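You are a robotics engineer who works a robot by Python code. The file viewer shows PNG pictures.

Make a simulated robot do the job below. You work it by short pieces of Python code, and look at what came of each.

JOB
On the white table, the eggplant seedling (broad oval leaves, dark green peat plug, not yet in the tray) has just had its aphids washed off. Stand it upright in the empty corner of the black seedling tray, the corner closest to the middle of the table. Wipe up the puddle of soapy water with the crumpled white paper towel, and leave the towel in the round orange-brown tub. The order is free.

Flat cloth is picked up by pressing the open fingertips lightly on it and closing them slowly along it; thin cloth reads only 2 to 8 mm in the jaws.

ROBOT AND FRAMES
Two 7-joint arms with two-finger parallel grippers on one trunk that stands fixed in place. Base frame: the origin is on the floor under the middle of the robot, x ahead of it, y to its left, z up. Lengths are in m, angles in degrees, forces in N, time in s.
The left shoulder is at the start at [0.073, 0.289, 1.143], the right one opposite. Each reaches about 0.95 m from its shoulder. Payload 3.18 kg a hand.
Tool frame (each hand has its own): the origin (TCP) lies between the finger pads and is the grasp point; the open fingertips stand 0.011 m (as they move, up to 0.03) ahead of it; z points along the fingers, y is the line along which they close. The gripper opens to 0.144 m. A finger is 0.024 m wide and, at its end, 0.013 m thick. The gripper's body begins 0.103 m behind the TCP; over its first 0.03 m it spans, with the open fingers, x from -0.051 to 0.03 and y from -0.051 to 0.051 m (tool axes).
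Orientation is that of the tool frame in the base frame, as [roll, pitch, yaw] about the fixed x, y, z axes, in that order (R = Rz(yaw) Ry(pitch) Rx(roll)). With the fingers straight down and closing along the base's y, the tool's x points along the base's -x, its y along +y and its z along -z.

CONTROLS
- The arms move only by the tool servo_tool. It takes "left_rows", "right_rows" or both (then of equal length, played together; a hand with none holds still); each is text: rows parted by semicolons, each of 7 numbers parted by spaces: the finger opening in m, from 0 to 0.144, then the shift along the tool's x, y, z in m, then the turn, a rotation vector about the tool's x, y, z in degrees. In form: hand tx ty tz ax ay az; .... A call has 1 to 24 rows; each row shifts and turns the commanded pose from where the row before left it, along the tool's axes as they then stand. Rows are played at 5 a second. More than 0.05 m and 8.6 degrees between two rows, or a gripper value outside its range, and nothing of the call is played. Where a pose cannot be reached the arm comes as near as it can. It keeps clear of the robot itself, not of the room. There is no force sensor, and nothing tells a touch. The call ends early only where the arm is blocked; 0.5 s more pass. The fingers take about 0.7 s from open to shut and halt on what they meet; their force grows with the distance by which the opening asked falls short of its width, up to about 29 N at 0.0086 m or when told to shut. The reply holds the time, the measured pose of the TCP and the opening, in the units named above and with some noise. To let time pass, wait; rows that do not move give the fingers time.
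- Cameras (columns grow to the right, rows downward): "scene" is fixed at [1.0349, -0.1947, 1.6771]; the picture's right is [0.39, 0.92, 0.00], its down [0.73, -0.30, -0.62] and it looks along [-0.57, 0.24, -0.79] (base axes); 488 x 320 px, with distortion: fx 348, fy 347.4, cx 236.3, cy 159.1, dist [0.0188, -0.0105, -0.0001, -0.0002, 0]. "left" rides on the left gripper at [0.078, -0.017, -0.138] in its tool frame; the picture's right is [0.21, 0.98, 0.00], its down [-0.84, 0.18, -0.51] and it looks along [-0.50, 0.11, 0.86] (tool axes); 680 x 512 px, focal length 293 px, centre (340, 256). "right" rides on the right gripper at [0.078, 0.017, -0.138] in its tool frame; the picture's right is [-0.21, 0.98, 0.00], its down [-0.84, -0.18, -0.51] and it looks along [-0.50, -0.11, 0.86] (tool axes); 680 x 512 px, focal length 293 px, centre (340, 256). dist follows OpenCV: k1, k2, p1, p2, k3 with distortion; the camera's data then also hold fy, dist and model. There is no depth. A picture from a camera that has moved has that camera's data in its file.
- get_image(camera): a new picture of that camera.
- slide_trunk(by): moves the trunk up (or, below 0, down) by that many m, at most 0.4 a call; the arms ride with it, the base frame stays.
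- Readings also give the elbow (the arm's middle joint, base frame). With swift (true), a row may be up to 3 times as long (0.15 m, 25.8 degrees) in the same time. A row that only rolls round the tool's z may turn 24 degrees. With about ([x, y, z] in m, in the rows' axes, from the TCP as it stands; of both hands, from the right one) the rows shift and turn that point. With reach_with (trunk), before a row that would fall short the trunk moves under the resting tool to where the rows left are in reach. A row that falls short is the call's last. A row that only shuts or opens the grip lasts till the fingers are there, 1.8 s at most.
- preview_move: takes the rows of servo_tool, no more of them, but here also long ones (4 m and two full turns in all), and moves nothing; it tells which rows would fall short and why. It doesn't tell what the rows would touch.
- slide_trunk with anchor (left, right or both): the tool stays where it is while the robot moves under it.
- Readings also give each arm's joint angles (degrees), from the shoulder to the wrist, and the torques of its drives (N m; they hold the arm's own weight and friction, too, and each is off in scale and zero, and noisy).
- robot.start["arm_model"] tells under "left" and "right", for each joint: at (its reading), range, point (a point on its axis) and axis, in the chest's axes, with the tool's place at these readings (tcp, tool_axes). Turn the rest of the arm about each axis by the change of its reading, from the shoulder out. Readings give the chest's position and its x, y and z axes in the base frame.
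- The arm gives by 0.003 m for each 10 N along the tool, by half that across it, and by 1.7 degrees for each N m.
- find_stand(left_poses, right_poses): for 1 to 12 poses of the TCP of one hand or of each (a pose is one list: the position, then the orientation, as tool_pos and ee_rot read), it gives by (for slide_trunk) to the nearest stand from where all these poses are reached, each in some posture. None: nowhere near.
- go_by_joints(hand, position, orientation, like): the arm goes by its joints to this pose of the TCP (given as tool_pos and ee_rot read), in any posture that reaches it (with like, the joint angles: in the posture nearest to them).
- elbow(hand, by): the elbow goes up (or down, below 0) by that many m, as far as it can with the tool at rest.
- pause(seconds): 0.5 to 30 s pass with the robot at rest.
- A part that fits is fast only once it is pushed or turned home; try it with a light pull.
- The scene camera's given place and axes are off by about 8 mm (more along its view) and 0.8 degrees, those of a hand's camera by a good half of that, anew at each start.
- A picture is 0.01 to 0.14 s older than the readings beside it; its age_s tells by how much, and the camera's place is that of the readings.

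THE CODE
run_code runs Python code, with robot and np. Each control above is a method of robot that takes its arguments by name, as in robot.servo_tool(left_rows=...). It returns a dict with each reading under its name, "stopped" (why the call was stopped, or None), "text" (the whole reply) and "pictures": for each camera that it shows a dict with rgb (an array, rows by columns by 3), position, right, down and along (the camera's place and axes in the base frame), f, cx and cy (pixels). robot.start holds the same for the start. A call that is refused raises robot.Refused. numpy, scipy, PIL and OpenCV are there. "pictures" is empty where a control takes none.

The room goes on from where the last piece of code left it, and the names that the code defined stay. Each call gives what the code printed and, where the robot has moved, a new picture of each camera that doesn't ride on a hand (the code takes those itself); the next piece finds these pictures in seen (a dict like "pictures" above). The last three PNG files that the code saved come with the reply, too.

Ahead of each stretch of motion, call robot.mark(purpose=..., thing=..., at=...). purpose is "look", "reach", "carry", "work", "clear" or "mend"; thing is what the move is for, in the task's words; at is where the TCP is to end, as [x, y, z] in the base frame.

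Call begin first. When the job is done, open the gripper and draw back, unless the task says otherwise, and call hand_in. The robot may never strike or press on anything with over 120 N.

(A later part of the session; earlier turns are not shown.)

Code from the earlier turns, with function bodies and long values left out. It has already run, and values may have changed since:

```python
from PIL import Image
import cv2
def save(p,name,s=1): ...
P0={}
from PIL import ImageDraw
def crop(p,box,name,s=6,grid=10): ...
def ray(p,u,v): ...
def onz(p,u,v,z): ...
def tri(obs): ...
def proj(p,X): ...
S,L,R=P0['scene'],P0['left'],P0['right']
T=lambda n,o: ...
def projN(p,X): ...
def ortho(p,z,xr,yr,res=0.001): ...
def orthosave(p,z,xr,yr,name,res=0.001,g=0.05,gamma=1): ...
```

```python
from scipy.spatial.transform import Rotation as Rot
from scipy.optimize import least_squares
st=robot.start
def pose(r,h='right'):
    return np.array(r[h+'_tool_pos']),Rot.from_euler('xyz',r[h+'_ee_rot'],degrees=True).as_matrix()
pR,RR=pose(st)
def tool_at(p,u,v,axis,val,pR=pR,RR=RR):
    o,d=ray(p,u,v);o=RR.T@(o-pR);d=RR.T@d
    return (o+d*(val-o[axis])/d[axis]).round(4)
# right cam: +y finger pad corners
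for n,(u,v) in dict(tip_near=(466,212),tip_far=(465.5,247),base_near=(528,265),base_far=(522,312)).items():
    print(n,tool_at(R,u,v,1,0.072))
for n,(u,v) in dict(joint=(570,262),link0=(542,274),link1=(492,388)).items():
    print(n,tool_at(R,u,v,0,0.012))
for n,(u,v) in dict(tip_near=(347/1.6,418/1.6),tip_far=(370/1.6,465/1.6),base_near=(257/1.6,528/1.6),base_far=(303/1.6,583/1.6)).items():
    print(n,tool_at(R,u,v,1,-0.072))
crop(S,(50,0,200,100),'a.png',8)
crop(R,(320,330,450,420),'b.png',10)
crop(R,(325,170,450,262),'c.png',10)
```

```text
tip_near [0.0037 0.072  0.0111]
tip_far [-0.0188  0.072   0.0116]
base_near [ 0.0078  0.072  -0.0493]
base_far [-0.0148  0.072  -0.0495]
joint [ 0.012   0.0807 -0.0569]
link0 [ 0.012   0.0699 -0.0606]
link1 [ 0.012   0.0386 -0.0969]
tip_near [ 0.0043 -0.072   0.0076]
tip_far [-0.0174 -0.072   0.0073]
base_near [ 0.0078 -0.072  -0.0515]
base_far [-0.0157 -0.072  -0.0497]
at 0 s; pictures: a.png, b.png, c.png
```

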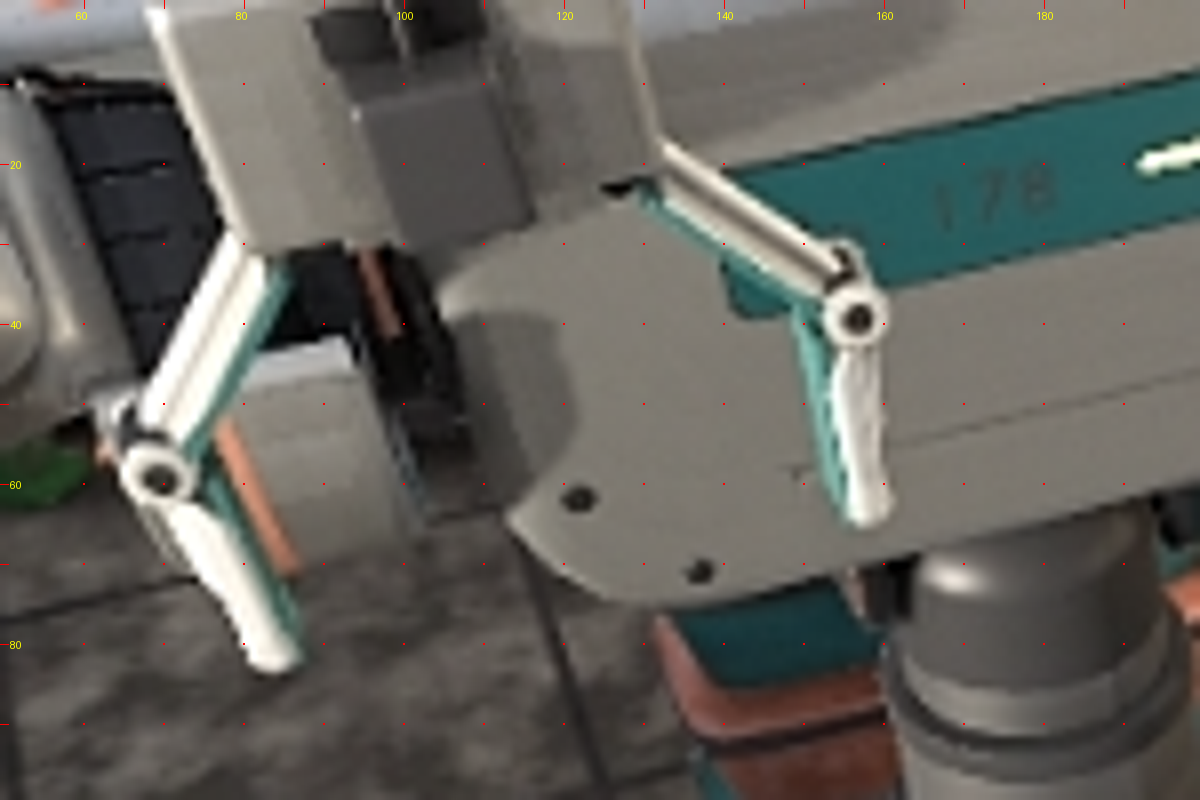

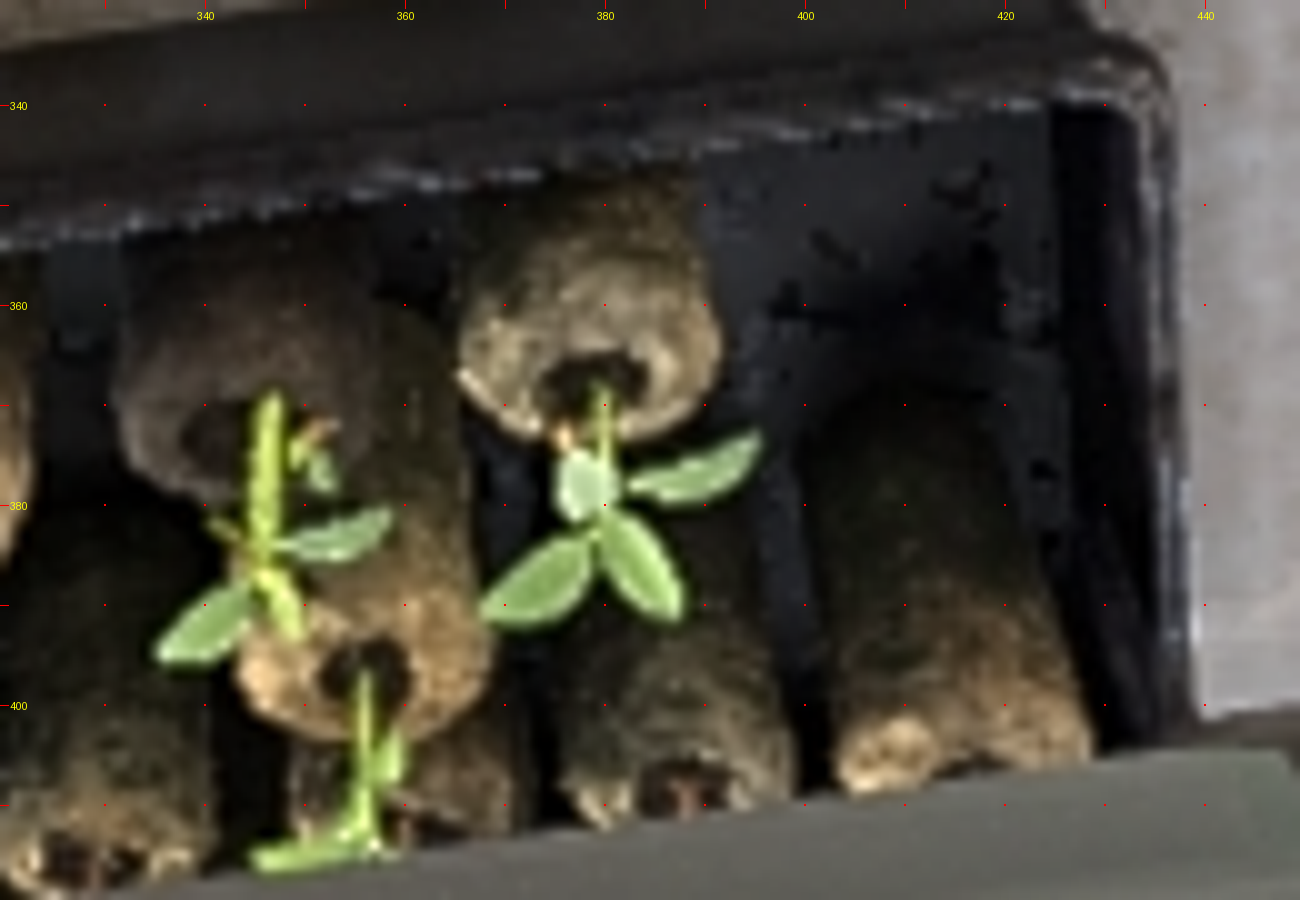

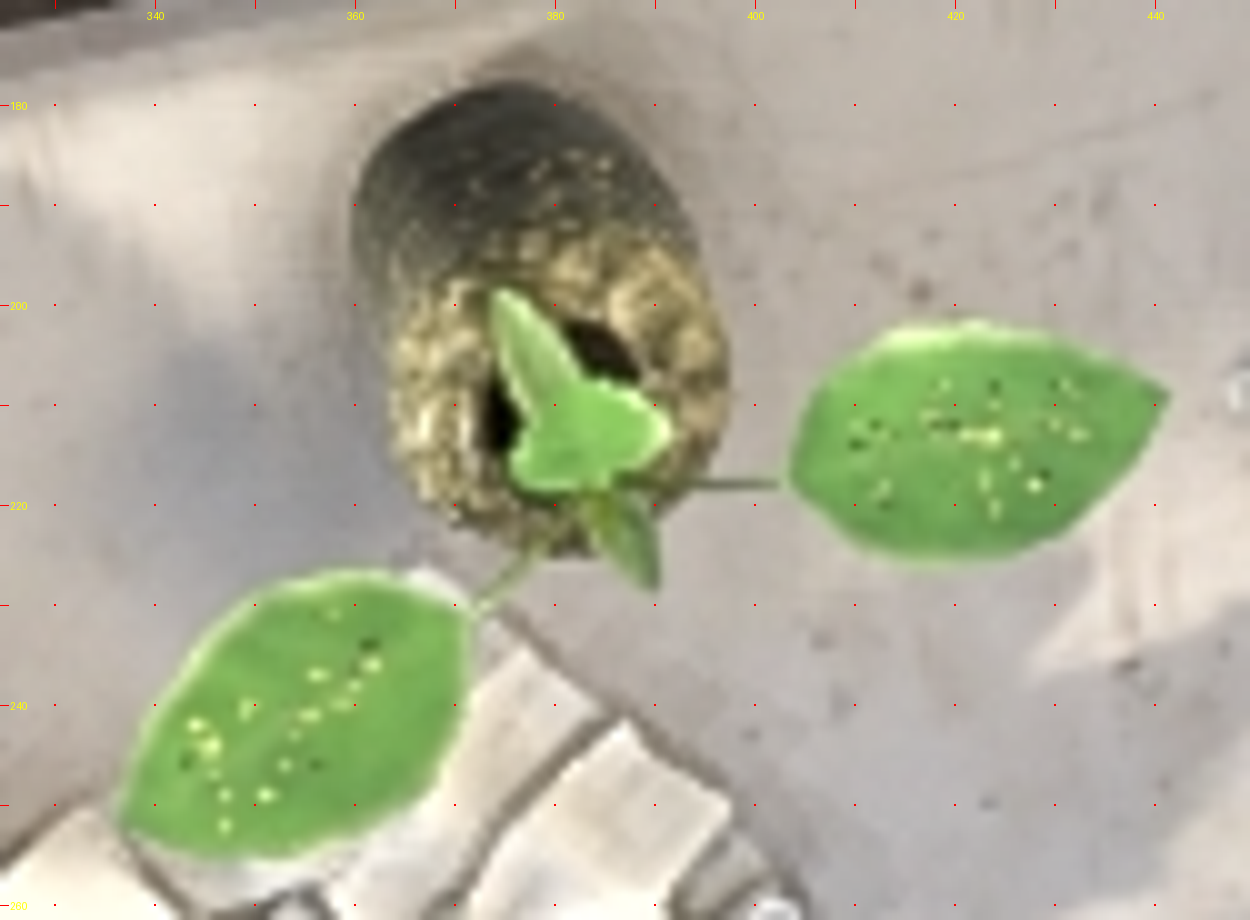

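```python
def multi(items,name,s=8):
    ims=[]
    for p,box in items:
        crop(p,box,'/tmp/t.png',s);ims.append(Image.open('/tmp/t.png').copy())
    W=sum(i.width for i in ims);H=max(i.height for i in ims)
    o=Image.new('RGB',(W,H));x=0
    for i in ims:o.paste(i,(x,0));x+=i.width
    o.save(name)
multi([(R,(145,250,245,375)),(R,(450,200,550,325))],'a.png',7)
multi([(L,(125,188,225,313)),(L,(450,240,550,365))],'b.png',7)
```

```text
at 0 s; pictures: a.png, t.png, b.png
```

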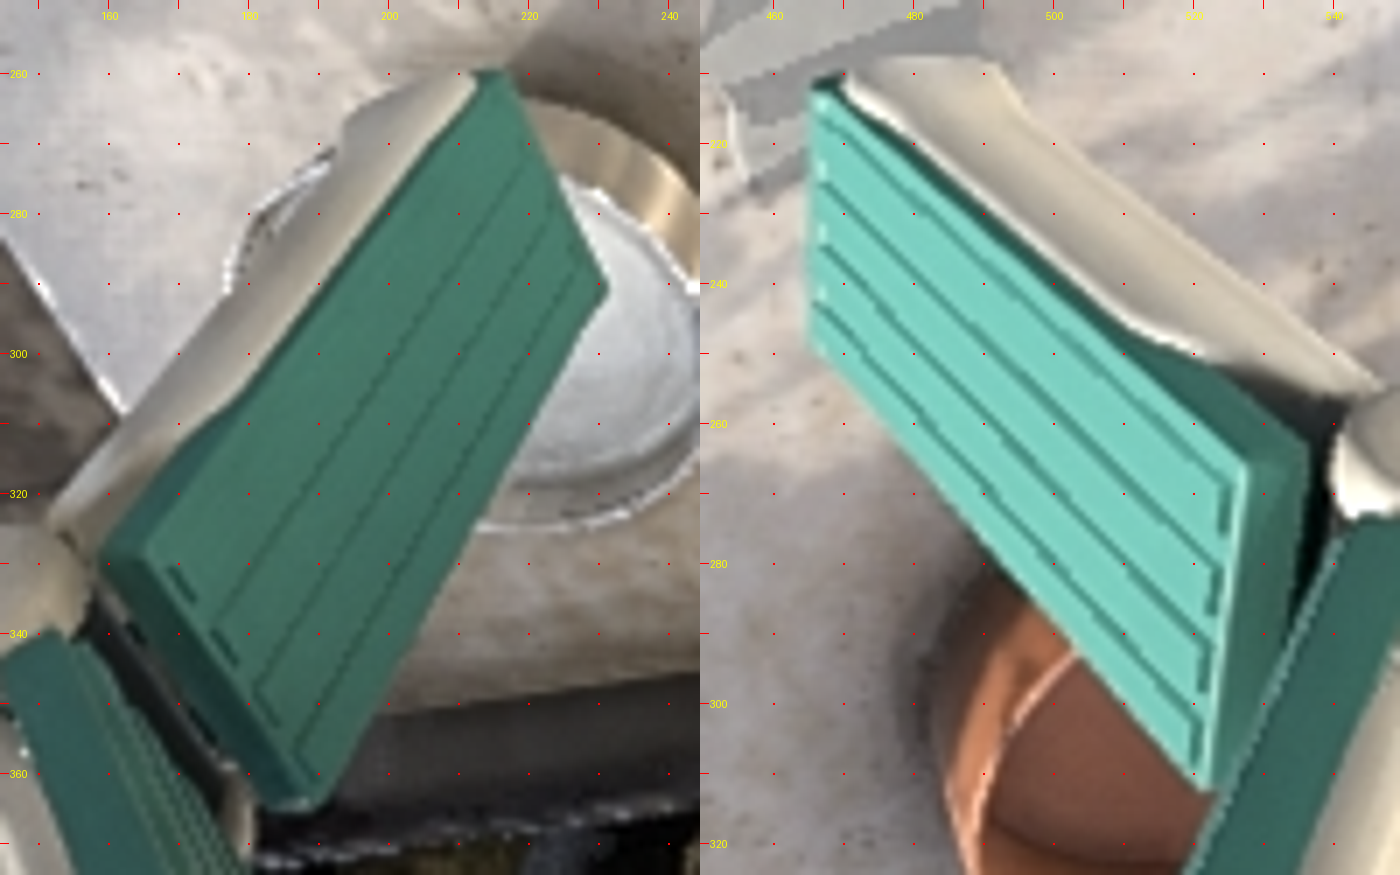

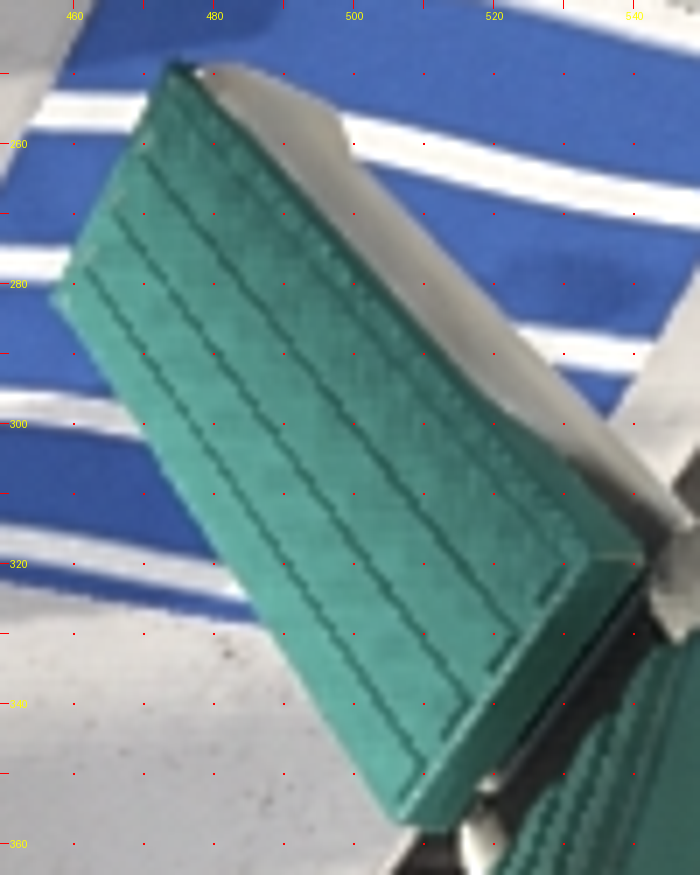

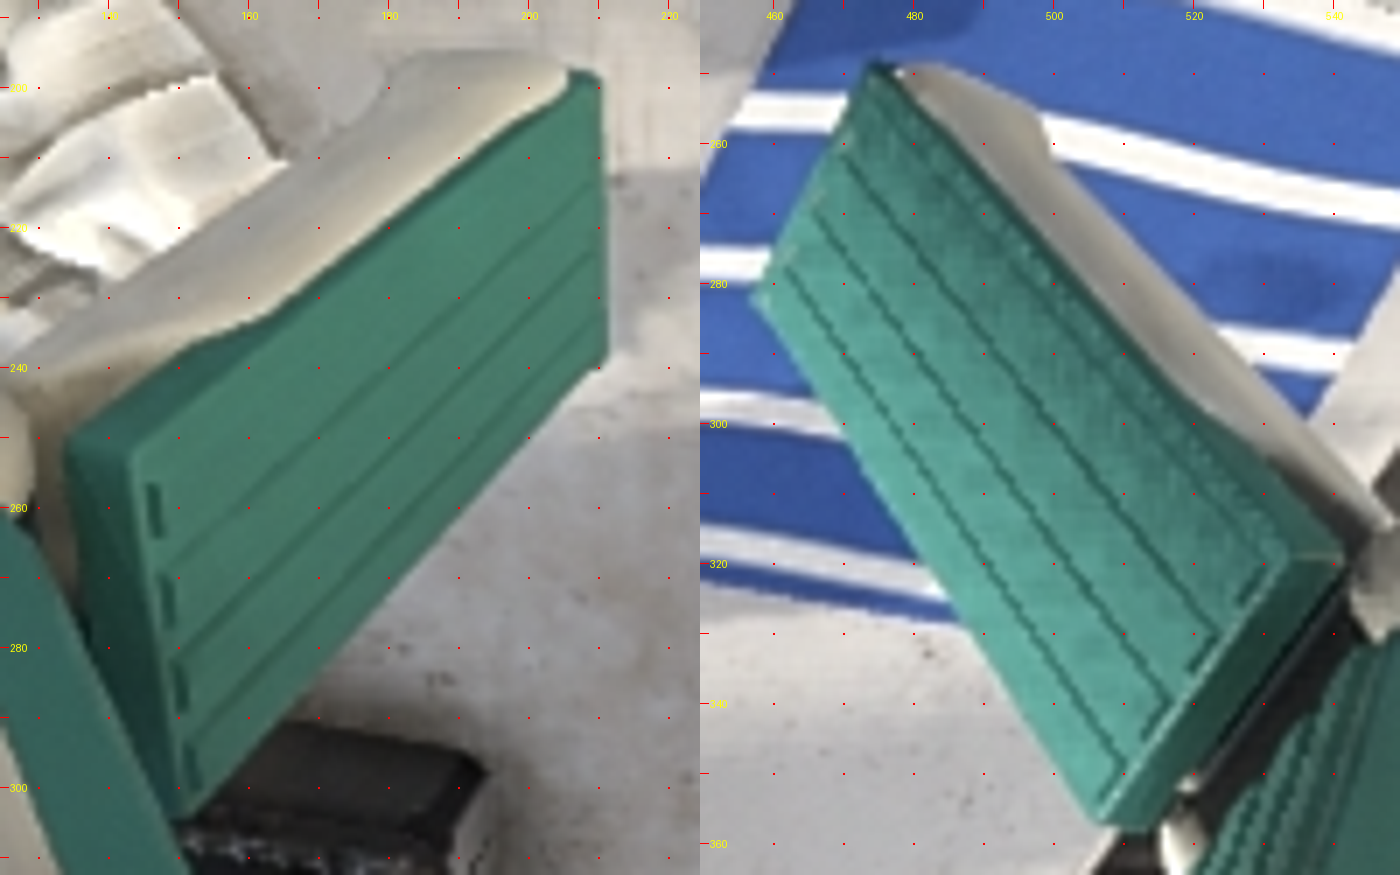

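```python
def camtool(p,r,h):
    pp,Rm=pose(r,h);q=dict(p);q['h']=h;q['tp']=pp;q['tR']=Rm;return q
def corr(p,x):
    q=dict(p);A=np.stack([p['right'],p['down'],p['along']],1)
    B=A@Rot.from_rotvec(x[3:6]).as_matrix()
    q['position']=np.array(p['position'])+A@x[:3];q['right'],q['down'],q['along']=B.T;return q
def gray(a):
    g=cv2.cvtColor(a,cv2.COLOR_RGB2GRAY).astype(np.float32);return cv2.GaussianBlur(g,(0,0),1.0)-cv2.GaussianBlur(g,(0,0),7)
def match(pa,pb,centers,z=0.901,hw=22,sr=16,th=0.6):
    out=[]
    for (x,y) in centers:
        a=gray(ortho(pa,z,(x-hw*.001,x+hw*.001+.0005),(y-hw*.001,y+hw*.001+.0005)))
        w=(hw+sr)*.001
        b=gray(ortho(pb,z,(x-w,x+w+.0005),(y-w,y+w+.0005)))
        if a.std()<0.5 or b.std()<0.5: continue
        m=cv2.matchTemplate(b,a,cv2.TM_CCOEFF_NORMED);i,j=np.unravel_index(m.argmax(),m.shape)
        if m.max()<th or min(i,j)==0 or max(i,j)==2*sr: continue
        di=.5*(m[i-1,j]-m[i+1,j])/(m[i-1,j]-2*m[i,j]+m[i+1,j]);dj=.5*(m[i,j-1]-m[i,j+1])/(m[i,j-1]-2*m[i,j]+m[i,j+1])
        d=np.array([i+di-sr,j+dj-sr])*.001
        out.append((x,y,d,m.max(),proj(pa,[x,y,z]),proj(pb,[x+d[0],y+d[1],z])))
    return out
cSL=[(.49,0.0),(.52,.02),(.47,.07),(.5,.13),(.48,.2),(.55,.15),(.55,.08),(.58,.22),(.62,.3),(.5,-.07),(.54,.42),(.59,.41),(.68,.42),(.49,.58),(.69,.44),(.85,.45),(.98,.4),(.85,.15),(.65,-.03),(.46,-.27),(.63,-.33),(.8,.53),(.9,.55)]
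cSR=[(.48,0.0),(.5,-.36),(.46,-.27),(.63,-.33),(.66,-.28),(.6,-.36),(.65,-.08),(.6,-.06),(.68,-.04),(.8,-.02),(.5,.13),(.48,.2),(.46,.08),(.55,.18),(.46,-.43),(.88,0)]
cLR=[(.48,0.0),(.46,.08),(.5,.13),(.48,.2),(.45,.12),(.55,.18),(.46,-.27),(.62,-.33),(.68,-.03),(.8,-.02),(.9,-.02),(.46,-.06),(.6,.25)]
M={}
for n,a,b,c in [('SL',S,L,cSL),('SR',S,R,cSR),('LR',L,R,cLR)]:
    M[n]=match(a,b,c)
    for m in M[n]:print(n,m[0],m[1],(m[2]*1000).round(1),round(float(m[3]),2))
```

```text
SL 0.49 0.0 [2.2 0.4] 0.75
SL 0.52 0.02 [2.  0.9] 0.84
SL 0.47 0.07 [-0.   2.1] 0.62
SL 0.5 0.13 [-2.   2.8] 0.88
SL 0.48 0.2 [-1.7  3.2] 0.86
SL 0.55 0.15 [-0.1  2.6] 0.78
SL 0.55 0.08 [-0.1  2.4] 0.87
SL 0.58 0.22 [-0.9  4.2] 0.91
SL 0.62 0.3 [-0.2  4.4] 0.87
SL 0.5 -0.07 [-0.4  0.7] 0.68
SL 0.59 0.41 [0.8 2.8] 0.77
SL 0.68 0.42 [1.8 4.9] 0.95
SL 0.49 0.58 [-1.2  4.4] 0.94
SL 0.69 0.44 [1.1 7.7] 0.97
SL 0.98 0.4 [5.4 7. ] 0.88
SL 0.65 -0.03 [2.7 1.7] 0.87
SL 0.63 -0.33 [ 4.  -1.9] 0.88
SR 0.48 0.0 [10.5 -5.4] 0.8
SR 0.5 -0.36 [ 9.6 -7.3] 0.82
SR 0.46 -0.27 [ 7.8 -5.6] 0.62
SR 0.63 -0.33 [10.3 -7.1] 0.91
SR 0.66 -0.28 [10.7 -6.5] 0.8
SR 0.6 -0.36 [10.3 -7.5] 0.88
SR 0.65 -0.08 [10.  -5.1] 0.9
SR 0.6 -0.06 [ 9.7 -5. ] 0.89
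SR 0.68 -0.04 [10.2 -5. ] 0.89
SR 0.8 -0.02 [11.6 -5.2] 0.9
SR 0.5 0.13 [ 7.7 -6.3] 0.9
SR 0.48 0.2 [ 8.9 -9. ] 0.85
SR 0.46 0.08 [ 7.7 -5.8] 0.76
SR 0.55 0.18 [ 8.1 -6.4] 0.86
SR 0.88 0 [12.7 -5. ] 0.92
LR 0.48 0.0 [ 9.1 -6.2] 0.66
LR 0.46 0.08 [ 9.4 -7.8] 0.81
LR 0.5 0.13 [ 9.2 -8.2] 0.9
LR 0.48 0.2 [  9.8 -10.4] 0.91
LR 0.45 0.12 [ 9.7 -8.6] 0.84
LR 0.55 0.18 [ 9.2 -9.9] 0.88
LR 0.62 -0.33 [ 6.3 -5. ] 0.9
LR 0.68 -0.03 [ 7. -7.] 0.93
LR 0.8 -0.02 [ 6.4 -7.7] 0.91
LR 0.9 -0.02 [ 6.1 -8.6] 0.71
LR 0.6 0.25 [  8.4 -11.4] 0.88
at 0 s; pictures: none, as the robot has not moved
```

```python
L=camtool(L,st,'left');R=camtool(R,st,'right');S['h']='scene'
plane=[[(a,*m[4]),(b,*m[5])] for n,a,b in [('SL',S,L),('SR',S,R),('LR',L,R)] for m in M[n] if m[3]>0.74]
free=[[(S,138.5,153),(L,16.5,164),(R,336.3,251.3)],[(S,187,129),(L,134,163),(R,441.5,209)],[(S,135.5,213),(L,70,189.5),(R,315.5,260.5)],[(S,175.5,234),(R,370,312.5)]]
# pads: (pic, sx, sy, tip?, u, v)
pads=[(R,1,-1,1,216.5,260),(R,-1,-1,1,231.5,291),(R,1,-1,0,165,329),(R,-1,-1,0,190.5,364),
      (R,1,1,1,465,212),(R,-1,1,1,464.5,248.5),(R,1,1,0,527.5,265.5),(R,-1,1,0,521.7,312.5),
      (L,1,-1,1,210.3,198.5),(L,-1,-1,1,211.5,239),(L,1,-1,0,143,252.5),(L,-1,-1,0,150.5,304),
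      (L,1,1,1,473,249),(L,-1,1,1,456.5,282),(L,1,1,0,533.5,318.5),(L,-1,1,0,506,357)]
def bundle(plane,free,pads,verbose=True):
    idx={'scene':0,'left':6,'right':12}
    def res(x):
        cache={}
        def C(p):
            if id(p) not in cache: cache[id(p)]=corr(p,x[idx[p['h']]:idx[p['h']]+6])
            return cache[id(p)]
        zt,w,zt1,zb,wb=x[18:23];r=[]
        r+=list(x[0:3]/[.006,.006,.009])+list(x[3:6]/np.radians(.6))
        for k in(6,12): r+=list(x[k:k+3]/.0035)+list(x[k+3:k+6]/np.radians(.4))
        r+=[(w-.0115)/.001,(zt1-.0105)/.001,(wb-.0115)/.001]
        for ob in plane:
            Xs=[onz(C(p),u,v,zt) for p,u,v in ob];X=np.mean(Xs,0)
            for p,u,v in ob:r+=list((proj(C(p),X)-[u,v])/0.5)
        for ob in free:
            A=np.zeros((3,3));b=np.zeros(3)
            for p,u,v in ob:
                o,d=ray(C(p),u,v);Mm=np.eye(3)-np.outer(d,d);A+=Mm;b+=Mm@o
            X=np.linalg.solve(A,b)
            for p,u,v in ob:r+=list((proj(C(p),X)-[u,v])/0.8)
        for p,sx,sy,t,u,v in pads:
            X=p['tp']+p['tR']@np.array([sx*(w if t else wb),sy*.072,zt1 if t else zb])
            r+=list((proj(C(p),X)-[u,v])/1.2)
        return np.array(r)
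    x0=np.zeros(23);x0[18:]=[.901,.0115,.0105,-.05,.0115]
    s=least_squares(res,x0,loss='soft_l1',x_scale=.003)
    sd=np.sqrt(np.diag(np.linalg.inv(s.jac.T@s.jac)))
    if verbose:
        for k,i in idx.items():print(k,(s.x[i:i+3]*1000).round(1),np.degrees(s.x[i+3:i+6]).round(2))
        print(s.x[18:].round(4),sd[18:].round(4),'rms',np.sqrt((s.fun**2).mean()))
        print('pads res',(s.fun[-2*len(pads):]*1.2).round(1))
    return {k:s.x[i:i+6] for k,i in idx.items()},s.x[18]
CAL,ZT=bundle(plane,free,pads)
Sc,Lc,Rc=[corr(p,CAL[p['h']]) for p in (S,L,R)]
T('plug top hole',[(Sc,167,153),(Lc,108,147),(Rc,380.5,209.5)])
T('leaf A tip',[(Sc,138.5,153),(Lc,16.5,164),(Rc,336.5,251)])
T('leaf A base',[(Sc,157.5,146),(Lc,66.5,159),(Rc,371.5,230.5)])
T('leaf B tip',[(Sc,187,129),(Lc,134,163),(Rc,441.5,209)])
T('leaf B base',[(Sc,172,138.5),(Rc,403.5,217.5)])
T('leaf C tip',[(Sc,158,128.5),(Lc,56,131)])
T('tray corner rim',[(Sc,232,241.5),(Lc,186,311),(Rc,433,335)])
T('neighbor plug top',[(Sc,185,270),(Rc,379,367)])
T('nb leaf +y',[(Sc,198.5,260),(Rc,395.5,373)])
T('nb leaf +x',[(Sc,192,273),(Rc,387.5,391)])
T('nb leaf -y',[(Sc,172.5,273),(Rc,367.5,390.5)])
T('towel left corner',[(Sc,135.5,213),(Lc,70,189.5),(Rc,315.5,260.5)])
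T('towel top corner',[(Sc,169.5,188.5),(Lc,134,172.5),(Rc,367,226)])
T('towel far corner',[(Sc,175.5,234),(Rc,370,312.5)])
T('towel right corner',[(Sc,202,206.5),(Rc,407.5,267)])
def circ(p,c,r,z,n=40): return np.array([proj(p,[c[0]+r*np.cos(t),c[1]+r*np.sin(t),z]) for t in np.linspace(0,2*np.pi,n)])
def overlay(p,box,curves,s=8):
    im=Image.fromarray(np.asarray(p['rgb']).astype(np.uint8)).crop(box);im=im.resize((im.width*s,im.height*s),Image.BICUBIC);d=ImageDraw.Draw(im)
    for c in curves:d.line([((u-box[0]+.5)*s,(v-box[1]+.5)*s) for u,v in c],fill=(255,0,0))
    return im
def hcat(ims,name):
    o=Image.new('RGB',(sum(i.width for i in ims),max(i.height for i in ims)));x=0
    for i in ims:o.paste(i,(x,0));x+=i.width
    o.save(name)
c=(.445,-.139)
hcat([overlay(p,b,[circ(p,c,.024,z) for z in (ZT,ZT+.04,ZT+.08)],s) for p,b,s in [(Sc,(150,135,190,185),11),(Lc,(85,110,170,175),7),(Rc,(350,170,405,230),9)]],'a.png')
```

```text
scene [ 3.7  3.2 -1.5] [-0.03 -0.21  0.17]
left [-1.   0.6  7.7] [ 0.31 -0.22  0.39]
right [-2.3 -3.7 -1. ] [0.76 0.45 0.11]
[ 0.8957  0.0114  0.0102 -0.0468  0.0113] [0.0027 0.0004 0.001  0.0012 0.0003] rms 0.5421625067590278
pads res [-1.  -0.8 -0.9 -0.9  0.7 -0.1 -0.   1.3  2.1 -1.4  2.4 -1.3 -0.7  1.3
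 -0.8  0.7 -1.2 -0.8 -1.7 -1.8  1.   1.1  1.1  0.8  1.2 -1.   1.4 -1.
 -0.9 -0.1 -1.2  0.8]
plug top hole (array([ 0.4453, -0.1424,  0.9773]), [0.0008, 0.0013, 0.0007])
leaf A tip (array([ 0.4666, -0.208 ,  1.0321]), [0.0005, 0.0005, 0.0004])
leaf A base (array([ 0.4533, -0.1605,  1.0218]), [0.0002, 0.0001, 0.0001])
leaf B tip (array([ 0.4378, -0.0779,  1.0339]), [0.0006, 0.0004, 0.0008])
leaf B base (array([ 0.4439, -0.1203,  1.0226]), [0.0007, 0.0007])
leaf C tip (array([ 0.4174, -0.1458,  1.0431]), [0.0001, 0.0001])
tray corner rim (array([ 0.7271, -0.0763,  0.9496]), [0.0008, 0.001, 0.0015])
neighbor plug top (array([ 0.7587, -0.1903,  0.977 ]), [0.0016, 0.0016])
nb leaf +y (array([ 0.7574, -0.1606,  0.9964]), [0.0001, 0.0001])
nb leaf +x (array([ 0.7834, -0.1811,  1.0118]), [0.0002, 0.0002])
nb leaf -y (array([ 0.77  , -0.216 ,  1.0147]), [0.0001, 0.0001])
towel left corner (array([ 0.5451, -0.2622,  0.9091]), [0.0003, 0.0013, 0.0013])
towel top corner (array([ 0.5011, -0.1634,  0.9009]), [0.0004, 0.0006, 0.0005])
towel far corner (array([ 0.6549, -0.1863,  0.9401]), [0.0004, 0.0004])
towel right corner (array([ 0.5919, -0.1039,  0.909 ]), [0.0009, 0.0009])
at 0 s; pictures: a.png
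```

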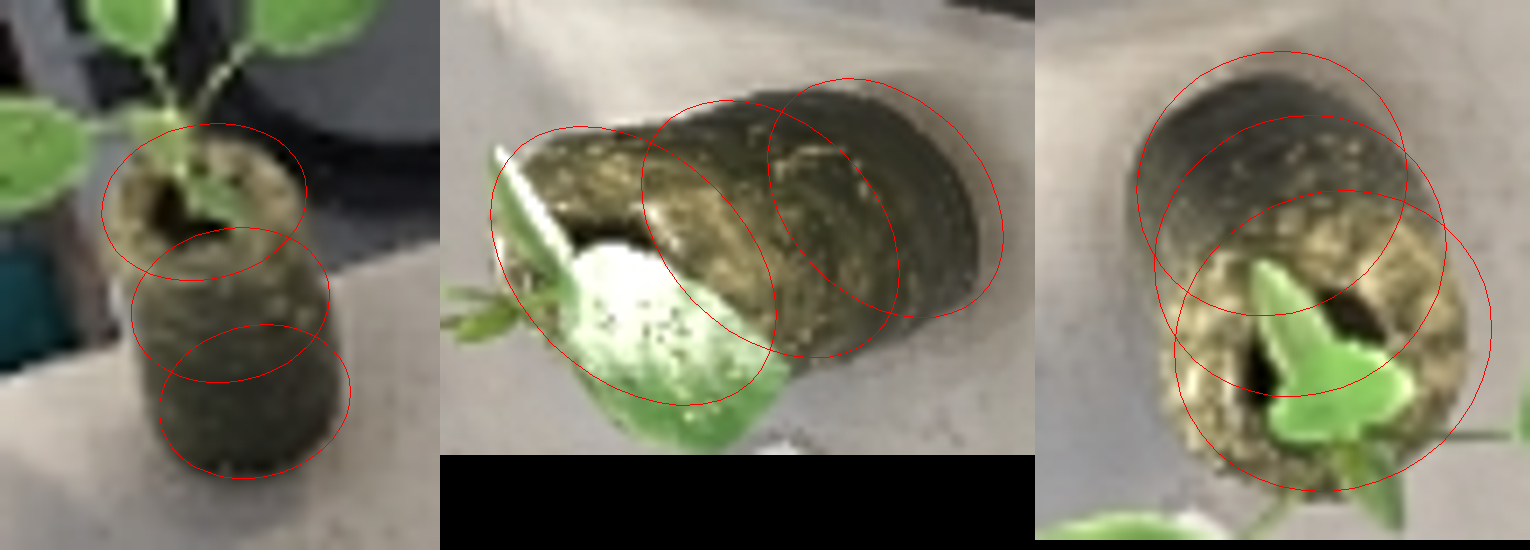

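```python
from scipy.spatial.transform import Slerp
from scipy.interpolate import CubicSpline,PchipInterpolator
R0=np.diag([-1.,1,-1])
def ori(yaw,lean=0):
    # yaw about base z from the start pose; lean>0 tips the wrist toward the tool's +x side
    return Rot.from_euler('z',yaw,degrees=True).as_matrix()@R0@Rot.from_euler('y',-lean,degrees=True).as_matrix()
CMD={'p':pR.copy(),'R':RR.copy(),'g':0.144}
def mkrows(seq,c=None):
    c=c or CMD;p,Rm=c['p'],c['R'];out=[]
    for q,Q,g in seq:
        t=Rm.T@(q-p);a=Rot.from_matrix(Rm.T@Q).as_rotvec(degrees=True)
        out.append('%.4f %.5f %.5f %.5f %.3f %.3f %.3f'%(g,*t,*a));p,Rm=q,Q
    return '; '.join(out)
def plan(wps,n,c=None,ease=True):
    # wps: list of (p,R,g); smooth path through them in n rows
    c=c or CMD
    W=[(c['p'],c['R'],c['g'])]+[(np.array(p,float),Q,g) for p,Q,g in wps]
    d=[max(np.linalg.norm(b[0]-a[0])/.05,Rot.from_matrix(a[1].T@b[1]).magnitude()/np.radians(8.6),1e-3) for a,b in zip(W,W[1:])]
    s=np.r_[0,np.cumsum(d)];s/=s[-1]
    fp=PchipInterpolator(s,[w[0] for w in W]);fr=Slerp(s,Rot.from_matrix([w[1] for w in W]))
    v=np.ones(n)
    if ease and n>=4: v[0]=.55;v[-1]=.4;v[-2]=.8
    t=np.clip(np.cumsum(v)/v.sum(),0,1)
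    return [(fp(x),fr(x).as_matrix(),float(np.interp(x,s,[w[2] for w in W]))) for x in t]
def stats(seq):
    p,Rm=CMD['p'],CMD['R'];a=b=0
    for q,Q,g in seq:
        a=max(a,np.linalg.norm(q-p));b=max(b,np.degrees(Rot.from_matrix(Rm.T@Q).magnitude()));p,Rm=q,Q
    return round(a,4),round(b,2)
def go(seq):
    global last
    r=robot.servo_tool(right_rows=mkrows(seq));last=r
    CMD.update(p=seq[-1][0].copy(),R=seq[-1][1].copy(),g=seq[-1][2])
    p,Rm=pose(r)
    print('stopped',r['stopped'],'t',r['time_s'],'pos',p,'err mm',((p-CMD['p'])*1000).round(1),'rot err',Rot.from_matrix(Rm@CMD['R'].T).as_rotvec(degrees=True).round(2),'gap',r['right_finger_gap'])
    print(' joints',r['right_joint angles'],'torq',r['right_joint torques'])
    return r
def snap(cam='right'):
    r=robot.get_image(camera=cam);p=r['pictures'][cam]
    if cam=='scene': p['h']='scene';return p
    return camtool(p,r,cam)
C=lambda p:corr(p,CAL[p['h']])
Rg=ori(-83,20);print(Rg.round(3))
plug=np.array([.446,-.142,0])
pg=plug+[0,0,.964]-.014*Rg[:,2];print(pg)
pre=pg+[0,0,.115]
Rp=ori(-63,20);pp=np.array([.779,-.124,.967])-.014*Rp[:,2]
seq=plan([(pre,Rg,.095)],12);print(stats(seq))
print(robot.preview_move(right_rows=mkrows(seq+[(pg,Rg,.095),(pg+[0,0,.09],Rg,.045),(pp+[0,0,.09],Rp,.045),(pp,Rp,.045)]))['text'])
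for z,n in [(0.95,'a'),(ZT+.003,'b')]: orthosave(Sc,z,(.68,.92),(-.3,-.02),n+'.png',res=.0003,g=.02,gamma=.6)
```

```text
[[-0.115  0.993  0.042]
 [ 0.933  0.122 -0.339]
 [-0.342  0.    -0.94 ]]
[ 0.44541646 -0.13724741  0.9771557 ]
(np.float64(0.014), np.float64(7.9))
right hand would fall short: row 15, 16 (row 15: the arm would meet the robot's body; short by 0.045 m and 3.0 degrees; the last pose is in reach with the trunk moved by -0.05 m; with reach_with the robot looks for a place from which the rows are in reach)
at 0 s; pictures: scene, a.png, b.png
```

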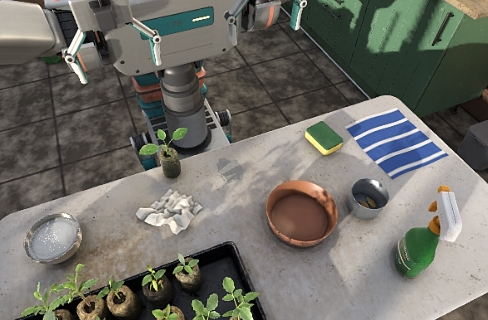

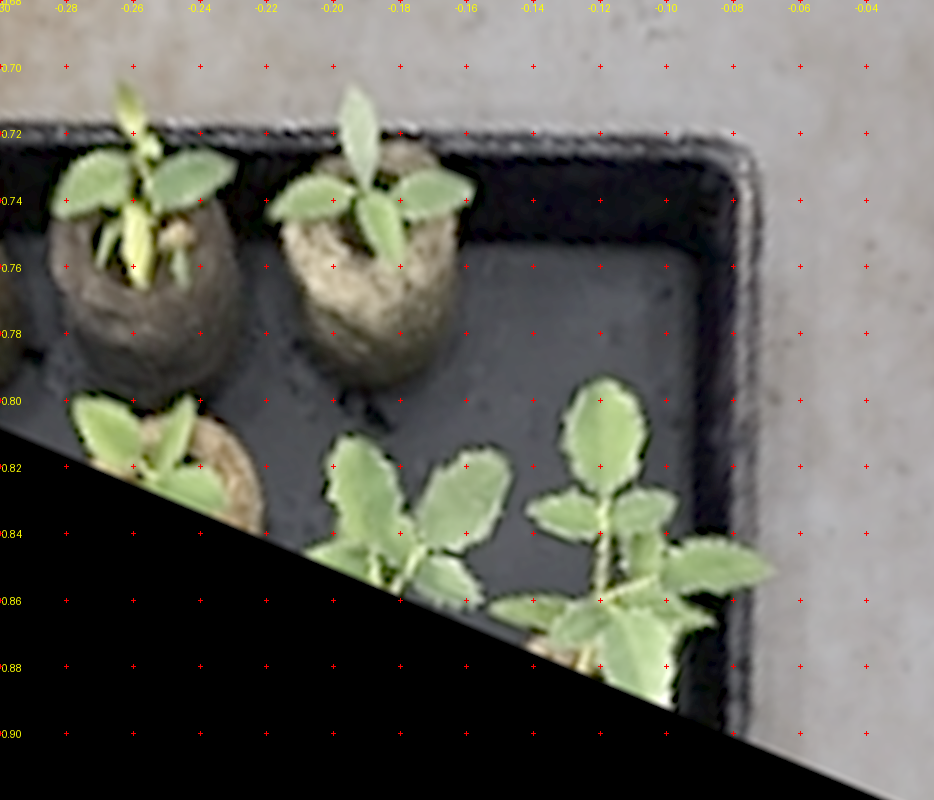

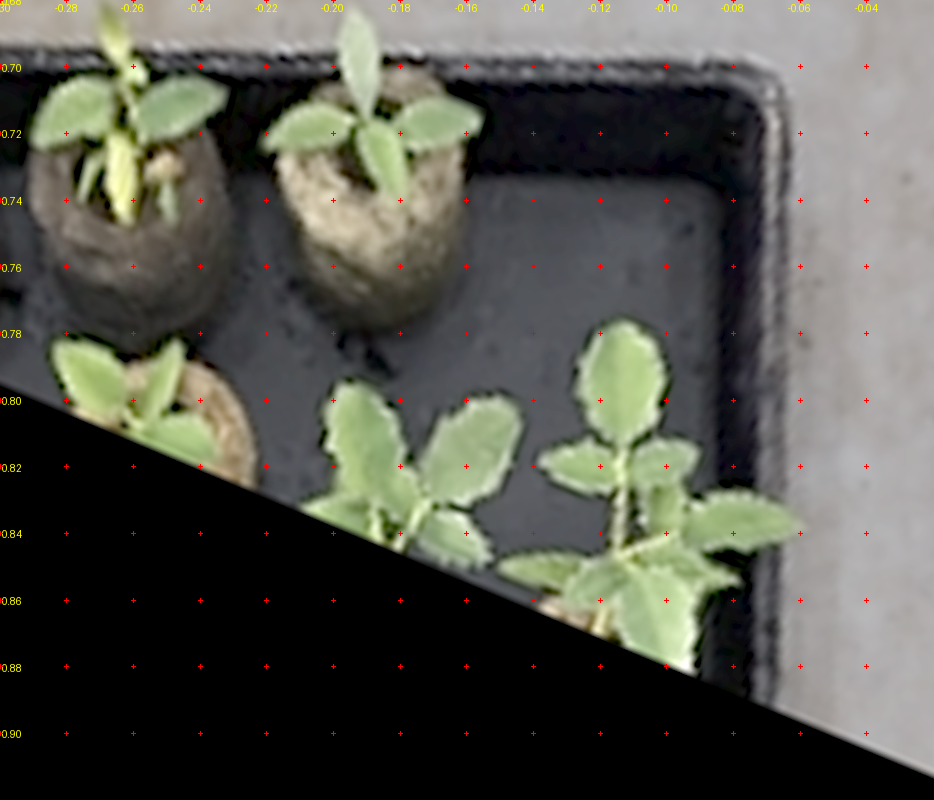

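```python
def eul(Rm):return list(Rot.from_matrix(Rm).as_euler('xyz',degrees=True).round(2))
def tiltx(Rm,a): return Rot.from_euler('y',-a,degrees=True).as_matrix()@Rm   # wrist toward the robot
for lean,tx in [(20,0),(15,0),(10,0),(0,0),(-15,0),(15,10),(20,10)]:
    Rg=tiltx(ori(-83,lean),tx);Rp=Rot.from_euler('z',20,degrees=True).as_matrix()@Rg
    pg=plug+[0,0,.964]-.014*Rg[:,2];pre=pg+[0,0,.115];pp=np.array([.774,-.124,.967])-.014*Rp[:,2]
    seq=plan([(pre,Rg,.095)],12)
    print(lean,tx,robot.preview_move(right_rows=mkrows(seq+[(pg,Rg,.095),(pg+[0,0,.09],Rg,.045),(pp+[0,0,.09],Rp,.045),(pp,Rp,.045)]))['text'])
    poses=[[float(a) for a in list(q)+eul(Q)] for q,Q in [(pre,Rg),(pg,Rg),(pp+[0,0,.09],Rp),(pp,Rp)]]
    print('   ',robot.find_stand(right_poses=poses)['text'])
```

```text
20 0 right hand would fall short: row 15, 16 (row 15: the arm would meet the robot's body; short by 0.041 m and 3.0 degrees; the last pose is in reach with the trunk moved by -0.05 m; with reach_with the robot looks for a place from which the rows are in reach)
    by: None
15 0 right hand would fall short: row 15, 16 (row 15: the arm would meet the robot's body; short by 0.039 m and 2.0 degrees; the last pose is in reach with the trunk moved by -0.05 m; with reach_with the robot looks for a place from which the rows are in reach)
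    by: None
10 0 right hand would fall short: row 15, 16 (row 15: the arm would meet the robot's body; short by 0.037 m and 2.0 degrees; the last pose is in reach with the trunk moved by -0.05 m; with reach_with the robot looks for a place from which the rows are in reach)
    by: None
0 0 right hand would fall short: row 15, 16 (row 15: the arm is stretched; short by 0.04 m and 2.0 degrees; the last pose is in reach with the trunk moved by -0.1 m; with reach_with the robot looks for a place from which the rows are in reach)
    by: None
-15 0 right hand would fall short: row 15, 16 (row 15: the arm is stretched; short by 0.053 m and 3.0 degrees; the last pose is in reach with the trunk moved by -0.15 m; with reach_with the robot looks for a place from which the rows are in reach)
    by: None
15 10 every row is in reach
    by: -0.1
20 10 every row is in reach
    by: -0.1
at 0 s; pictures: scene
```

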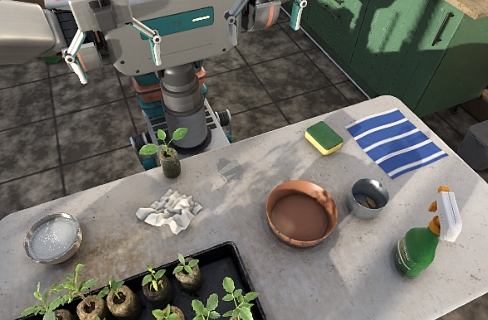

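```python
for lean,yw,tx in [(25,-55,0),(30,-55,0),(30,-55,6),(30,-50,0),(35,-55,0),(30,-60,0)]:
    Rg=ori(-80,lean);Rp=ori(yw,lean);Rc_=tiltx(Rp,tx)
    pg=plug+[0,0,.964]-.014*Rg[:,2];pre=pg+[0,0,.115];pp=np.array([.774,-.124,.967])-.014*Rp[:,2]
    seq=plan([(pre,Rg,.095)],12)
    print(lean,yw,tx,robot.preview_move(right_rows=mkrows(seq+[(pg,Rg,.095),(pg+[0,0,.09],Rg,.045),(pp+[0,0,.075],Rc_,.045),(pp,Rp,.045),(pp+[0,0,.03]-.06*Rp[:,2],Rp,.06)]))['text'])
    poses=[[float(a) for a in list(q)+eul(Q)] for q,Q in [(pre,Rg),(pg,Rg),(pp+[0,0,.075],Rc_),(pp,Rp)]]
    print('   ',robot.find_stand(right_poses=poses)['text'])
```

```text
25 -55 0 right hand would fall short: row 15 (row 15: the arm would meet the robot's body; short by 0.02 m and 2.0 degrees; another posture of the arm reaches the last pose; with reach_with the robot looks for a place from which the rows are in reach)
    by: None
30 -55 0 right hand would fall short: row 15 (row 15: the arm would meet the robot's body; short by 0.021 m and 2.0 degrees; another posture of the arm reaches the last pose; with reach_with the robot looks for a place from which the rows are in reach)
    by: None
30 -55 6 every row is in reach
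    by: -0.1
30 -50 0 every row is in reach
    by: -0.1
35 -55 0 right hand would fall short: row 12, 13, 14, 15 (row 12: the arm would meet the other arm; short by 0.004 m and 2.0 degrees; another posture of the arm reaches the last pose; with reach_with the robot looks for a place from which the rows are in reach)
    by: -0.1
30 -60 0 right hand would fall short: row 15, 17 (row 15: the arm would meet the robot's body; short by 0.046 m and 3.0 degrees; the last pose is in reach with the trunk moved by -0.05 m; with reach_with the robot looks for a place from which the rows are in reach)
    by: None
at 0 s; pictures: scene
```

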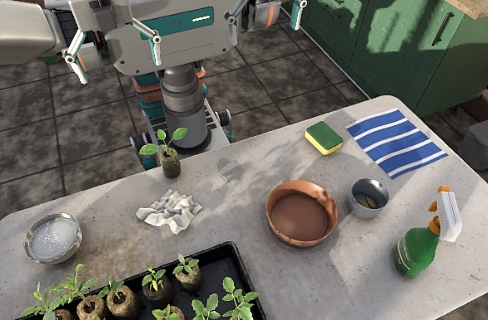

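```python
def grasp_pose(c,zlow,Rm,f=.009):
    fw=Rm[:,2].copy();fw[2]=0;fw/=np.linalg.norm(fw)
    low=Rm@np.array([.012,0,.029])
    p=np.array([c[0],c[1],0])-f*fw;p[2]=zlow-low[2];return p
for lean,y0,y1 in [(42,5,-15),(38,10,-15),(45,10,-15),(40,15,-10)]:
    Rg=ori(y0,lean);Rp=ori(y1,lean)
    pg=grasp_pose(plug,.951,Rg);pre=pg-.085*Rg[:,2];pp=grasp_pose((.774,-.116),.954,Rp)
    seq=plan([(pre,Rg,.085)],9)
    print(lean,y0,y1,pg,pre,stats(seq),robot.preview_move(right_rows=mkrows(seq+[(pg,Rg,.085),(pg+[0,0,.08],Rg,.045),(pp+[0,0,.08],Rp,.045),(pp,Rp,.045),(pp-.09*Rp[:,2],Rp,.06),
       (np.array([.575,-.185,1.0]),ori(0,0),.1),(np.array([.575,-.185,.93]),ori(0,0),.1),(np.array([.5,0,.93]),ori(0,0),.1),(np.array([.71,.115,1.06]),ori(20,25),.1)]))['text'])
```

```text
42 5 -15 [ 0.43703425 -0.1427844   0.98058077] [ 0.38037458 -0.14774148  1.04374808] (np.float64(0.0229), np.float64(5.46)) right hand would fall short: row 7, 8, 9, 10, 11 (row 7: joint 4 at its end (1 is at the shoulder); short by 0.024 m and 6.0 degrees; another posture of the arm reaches the last pose; with reach_with the robot looks for a place from which the rows are in reach)
38 10 -15 [ 0.43713673 -0.14356283  0.98124025] [ 0.38560053 -0.15265006  1.04822116] (np.float64(0.0222), np.float64(5.06)) right hand would fall short: row 7, 8, 9, 10, 11 (row 7: joint 4 at its end (1 is at the shoulder); short by 0.016 m and 4.0 degrees; another posture of the arm reaches the last pose; with reach_with the robot looks for a place from which the rows are in reach)
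45 10 -15 [ 0.43713673 -0.14356283  0.97999138] [ 0.37794577 -0.1539998   1.04009545] (np.float64(0.0232), np.float64(5.94)) right hand would fall short: row 6, 7, 8, 9, 10, 11 (row 6: joint 4 at its end (1 is at the shoulder); short by 0.012 m and 3.0 degrees; another posture of the arm reaches the last pose; with reach_with the robot looks for a place from which the rows are in reach)
40 15 -10 [ 0.43730667 -0.14432937  0.98092874] [ 0.38453143 -0.15847045  1.04604252] (np.float64(0.0223), np.float64(5.5)) right hand would fall short: row 7, 8, 9, 10, 11 (row 7: joint 4 at its end (1 is at the shoulder); short by 0.023 m and 6.0 degrees; another posture of the arm reaches the last pose; with reach_with the robot looks for a place from which the rows are in reach)
at 0 s; pictures: scene
```

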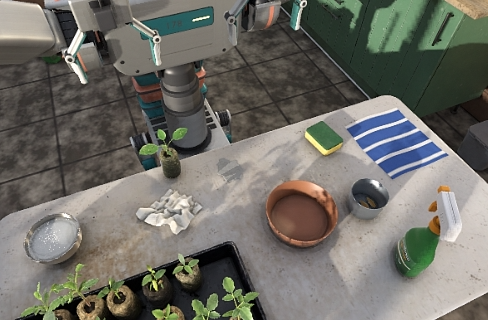

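```python
def leaf(b,t,hw):
    b,t=np.array(b),np.array(t);a=(t-b)/2;s=np.cross(a,[0,0,1]);s*=hw/np.linalg.norm(s)
    th=np.linspace(0,2*np.pi,60)[:,None];return (b+t)/2+np.cos(th)*a+np.sin(th)*s
LB=leaf((.4439,-.1203,1.0226),(.4378,-.0779,1.0339),.015);LA=leaf((.4533,-.1605,1.0218),(.4666,-.208,1.0321),.016);LC=leaf((.435,-.142,1.02),(.4174,-.1458,1.0431),.009)
for lean,y0,y1 in [(42,-10,-15),(45,-15,-15),(42,-15,-15),(42,-20,-20),(45,-20,-20),(38,-10,-15),(48,-20,-20)]:
    Rg=ori(y0,lean);Rp=ori(y1,lean)
    pg=grasp_pose(plug,.951,Rg);pre=pg-.075*Rg[:,2];pp=grasp_pose((.774,-.116),.954,Rp)
    seq=plan([(pre,Rg,.085)],9)
    print(lean,y0,y1,[((l-pg)@Rg)[:,0].max().round(3) for l in (LA,LB,LC)],[((l-pg)@Rg)[:,2].min().round(3) for l in (LA,LB,LC)],robot.preview_move(right_rows=mkrows(seq+[(pg,Rg,.085),(pg+[0.02,0,.06],Rg,.045),(pp+[0,0,.08],Rp,.045),(pp,Rp,.045),(pp-.09*Rp[:,2],Rp,.06),
       (np.array([.575,-.185,1.0]),ori(0,0),.1),(np.array([.575,-.185,.93]),ori(0,0),.1),(np.array([.5,0,.93]),ori(0,0),.1),(np.array([.71,.115,1.06]),ori(20,25),.1)]))['text'])
```

```text
42 -10 -15 [np.float64(-0.038), np.float64(-0.019), np.float64(-0.024)] [np.float64(-0.025), np.float64(-0.051), np.float64(-0.059)] right hand would fall short: row 7, 8, 9, 10 (row 7: joint 4 at its end (1 is at the shoulder); short by 0.005 m and 1.0 degrees; another posture of the arm reaches the last pose; with reach_with the robot looks for a place from which the rows are in reach)
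45 -15 -15 [np.float64(-0.041), np.float64(-0.019), np.float64(-0.026)] [np.float64(-0.021), np.float64(-0.053), np.float64(-0.057)] right hand would fall short: row 8, 9, 10 (row 8: joint 4 at its end (1 is at the shoulder); short by 0.02 m and 5.0 degrees; another posture of the arm reaches the last pose; with reach_with the robot looks for a place from which the rows are in reach)
42 -15 -15 [np.float64(-0.039), np.float64(-0.016), np.float64(-0.023)] [np.float64(-0.022), np.float64(-0.054), np.float64(-0.059)] right hand would fall short: row 8, 9, 10 (row 8: joint 4 at its end (1 is at the shoulder); short by 0.005 m and 1.0 degrees; another posture of the arm reaches the last pose; with reach_with the robot looks for a place from which the rows are in reach)
42 -20 -20 [np.float64(-0.041), np.float64(-0.014), np.float64(-0.023)] [np.float64(-0.02), np.float64(-0.057), np.float64(-0.058)] every row is in reach
45 -20 -20 [np.float64(-0.042), np.float64(-0.017), np.float64(-0.026)] [np.float64(-0.019), np.float64(-0.056), np.float64(-0.057)] every row is in reach
38 -10 -15 [np.float64(-0.036), np.float64(-0.015), np.float64(-0.02)] [np.float64(-0.027), np.float64(-0.051), np.float64(-0.06)] right hand would fall short: row 8, 9, 10 (row 8: joint 4 at its end (1 is at the shoulder); short by 0.006 m and 1.0 degrees; another posture of the arm reaches the last pose; with reach_with the robot looks for a place from which the rows are in reach)
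48 -20 -20 [np.float64(-0.044), np.float64(-0.02), np.float64(-0.028)] [np.float64(-0.017), np.float64(-0.056), np.float64(-0.055)] every row is in reach
at 0 s; pictures: scene
```

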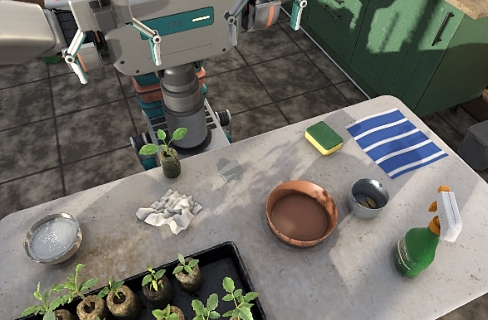

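```python
Rg=ori(-21,47)
pg=grasp_pose(plug,.951,Rg);pre=pg-.092*Rg[:,2]+.004*Rg[:,0]
seq=plan([(pre,Rg,.08)],9);print(pg,pre,stats(seq))
t=robot.preview_move(right_rows=mkrows(seq+[(pg,Rg,.08)]))['text'];print(t)
if 'every row is in reach' in t:
    robot.mark(purpose='reach',thing='eggplant seedling',at=[float(a) for a in pg])
    go(seq)
    R1=snap();save(R1,'r.png',2)
```

```text
[ 0.43759778 -0.13877469  0.9795542 ] [ 0.37223544 -0.11368444  1.03937263] (np.float64(0.0247), np.float64(6.61))
right hand would fall short: row 9 (row 9: the arm would meet the robot's body; short by 0.01 m and 3.0 degrees; another posture of the arm reaches the last pose; with reach_with the robot looks for a place from which the rows are in reach)
at 0 s; pictures: scene
```

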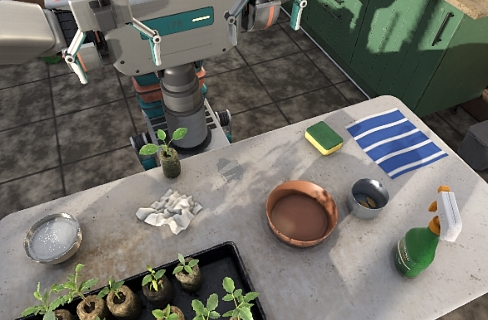

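```python
def tipz(g): return .011+.019*(1-((max(g,.03)-.03)/.114)**2)
def clear(seq,pts):
    m=[]
    for q,Q,g in seq:
        X=(pts-q)@Q;tz=tipz(g);best=1
        for lo,hi in [([-.012,g/2,tz-.058],[.012,g/2+.016,tz]),([-.015,g/2-.002,tz-.08],[.015,g/2+.026,tz-.054]),([-.012,.015,-.103],[.012,g/2+.02,tz-.075]),([-.051,0,-.2],[.03,.051,-.103])]:
            Y=X.copy();Y[:,1]=abs(Y[:,1]);d=np.linalg.norm(np.maximum(0,np.maximum(np.array(lo)-Y,Y-np.array(hi))),axis=1).min();best=min(best,d)
        m.append(round(best*1000))
    return m
pts=np.vstack([LA,LB,LC])
Rpre=ori(-21,40)
pre=pg-.078*Rg[:,2]+.008*Rg[:,0]
seq=plan([(pre+[-.008,.003,.05],ori(-16,30),.095),(pre,Rpre,.076)],9);print(pg,pre,stats(seq),clear(seq,pts))
s2=plan([(pg,Rg,.072)],5,c=dict(p=pre,R=Rpre,g=.076));print(clear(s2,pts))
t=robot.preview_move(right_rows=mkrows(seq+s2))['text'];print(t)
if 'every row is in reach' in t and min(clear(seq,pts))>3:
    robot.mark(purpose='reach',thing='eggplant seedling',at=[float(a) for a in pg])
    go(seq)
    R1=snap();save(R1,'r.png',2)
```

```text
[ 0.43759778 -0.13877469  0.9795542 ] [ 0.37924753 -0.11637613  1.02689924] (np.float64(0.0304), np.float64(5.82)) [157, 138, 115, 91, 68, 45, 23, 14, 17]
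[15, 11, 5, 4, 4]
every row is in reach
stopped None t 2.2 pos [ 0.38   -0.1166  1.0265] err mm [ 0.8 -0.2 -0.4] rot err [-0.14  0.05  0.07] gap 0.0758
 joints [131.2, 12.5, -95.2, 141.9, -131.0, 123.3, -76.3] torq [8.73, 3.03, 7.01, -4.72, -0.53, 0.28, -0.08]
Traceback (most recent call last):
  File "code15", line 20, in <module>
    R1=snap();save(R1,'r.png',2)
  File "code9", line 42, in snap
    return camtool(p,r,cam)
  File "code7", line 3, in camtool
    pp,Rm=pose(r,h);q=dict(p);q['h']=h;q['tp']=pp;q['tR']=Rm;return q
          ~~~~^^^^^
  File "code5", line 6, in pose
    return np.array(r[h+'_tool_pos']),Rot.from_euler('xyz',r[h+'_ee_rot'],degrees=True).as_matrix()
                    ~^^^^^^^^^^^^^^^
KeyError: 'right_tool_pos'
at 2 s; pictures: scene
```

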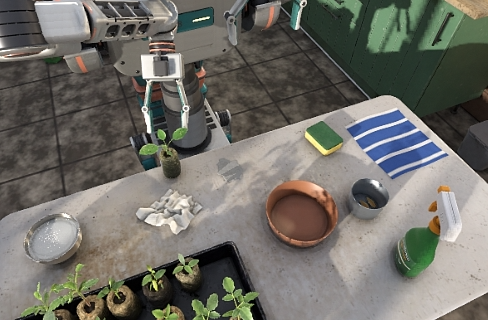

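```python
def snap(cam='right'):
    r=robot.get_image(camera=cam);p=r['pictures'][cam]
    if cam=='scene': p['h']='scene';return p
    return camtool(p,last,cam)
R1=snap();S1=snap('scene');R1c=C(R1)
c=(.446,-.142)
overlay(R1c,(0,0,680,512),[circ(R1c,c,.024,z) for z in (ZT,ZT+.04,ZT+.08)],2).save('r.png')
crop(S1,(125,70,215,190),'a.png',8)
```

```text
at 2 s; pictures: r.png, a.png
```

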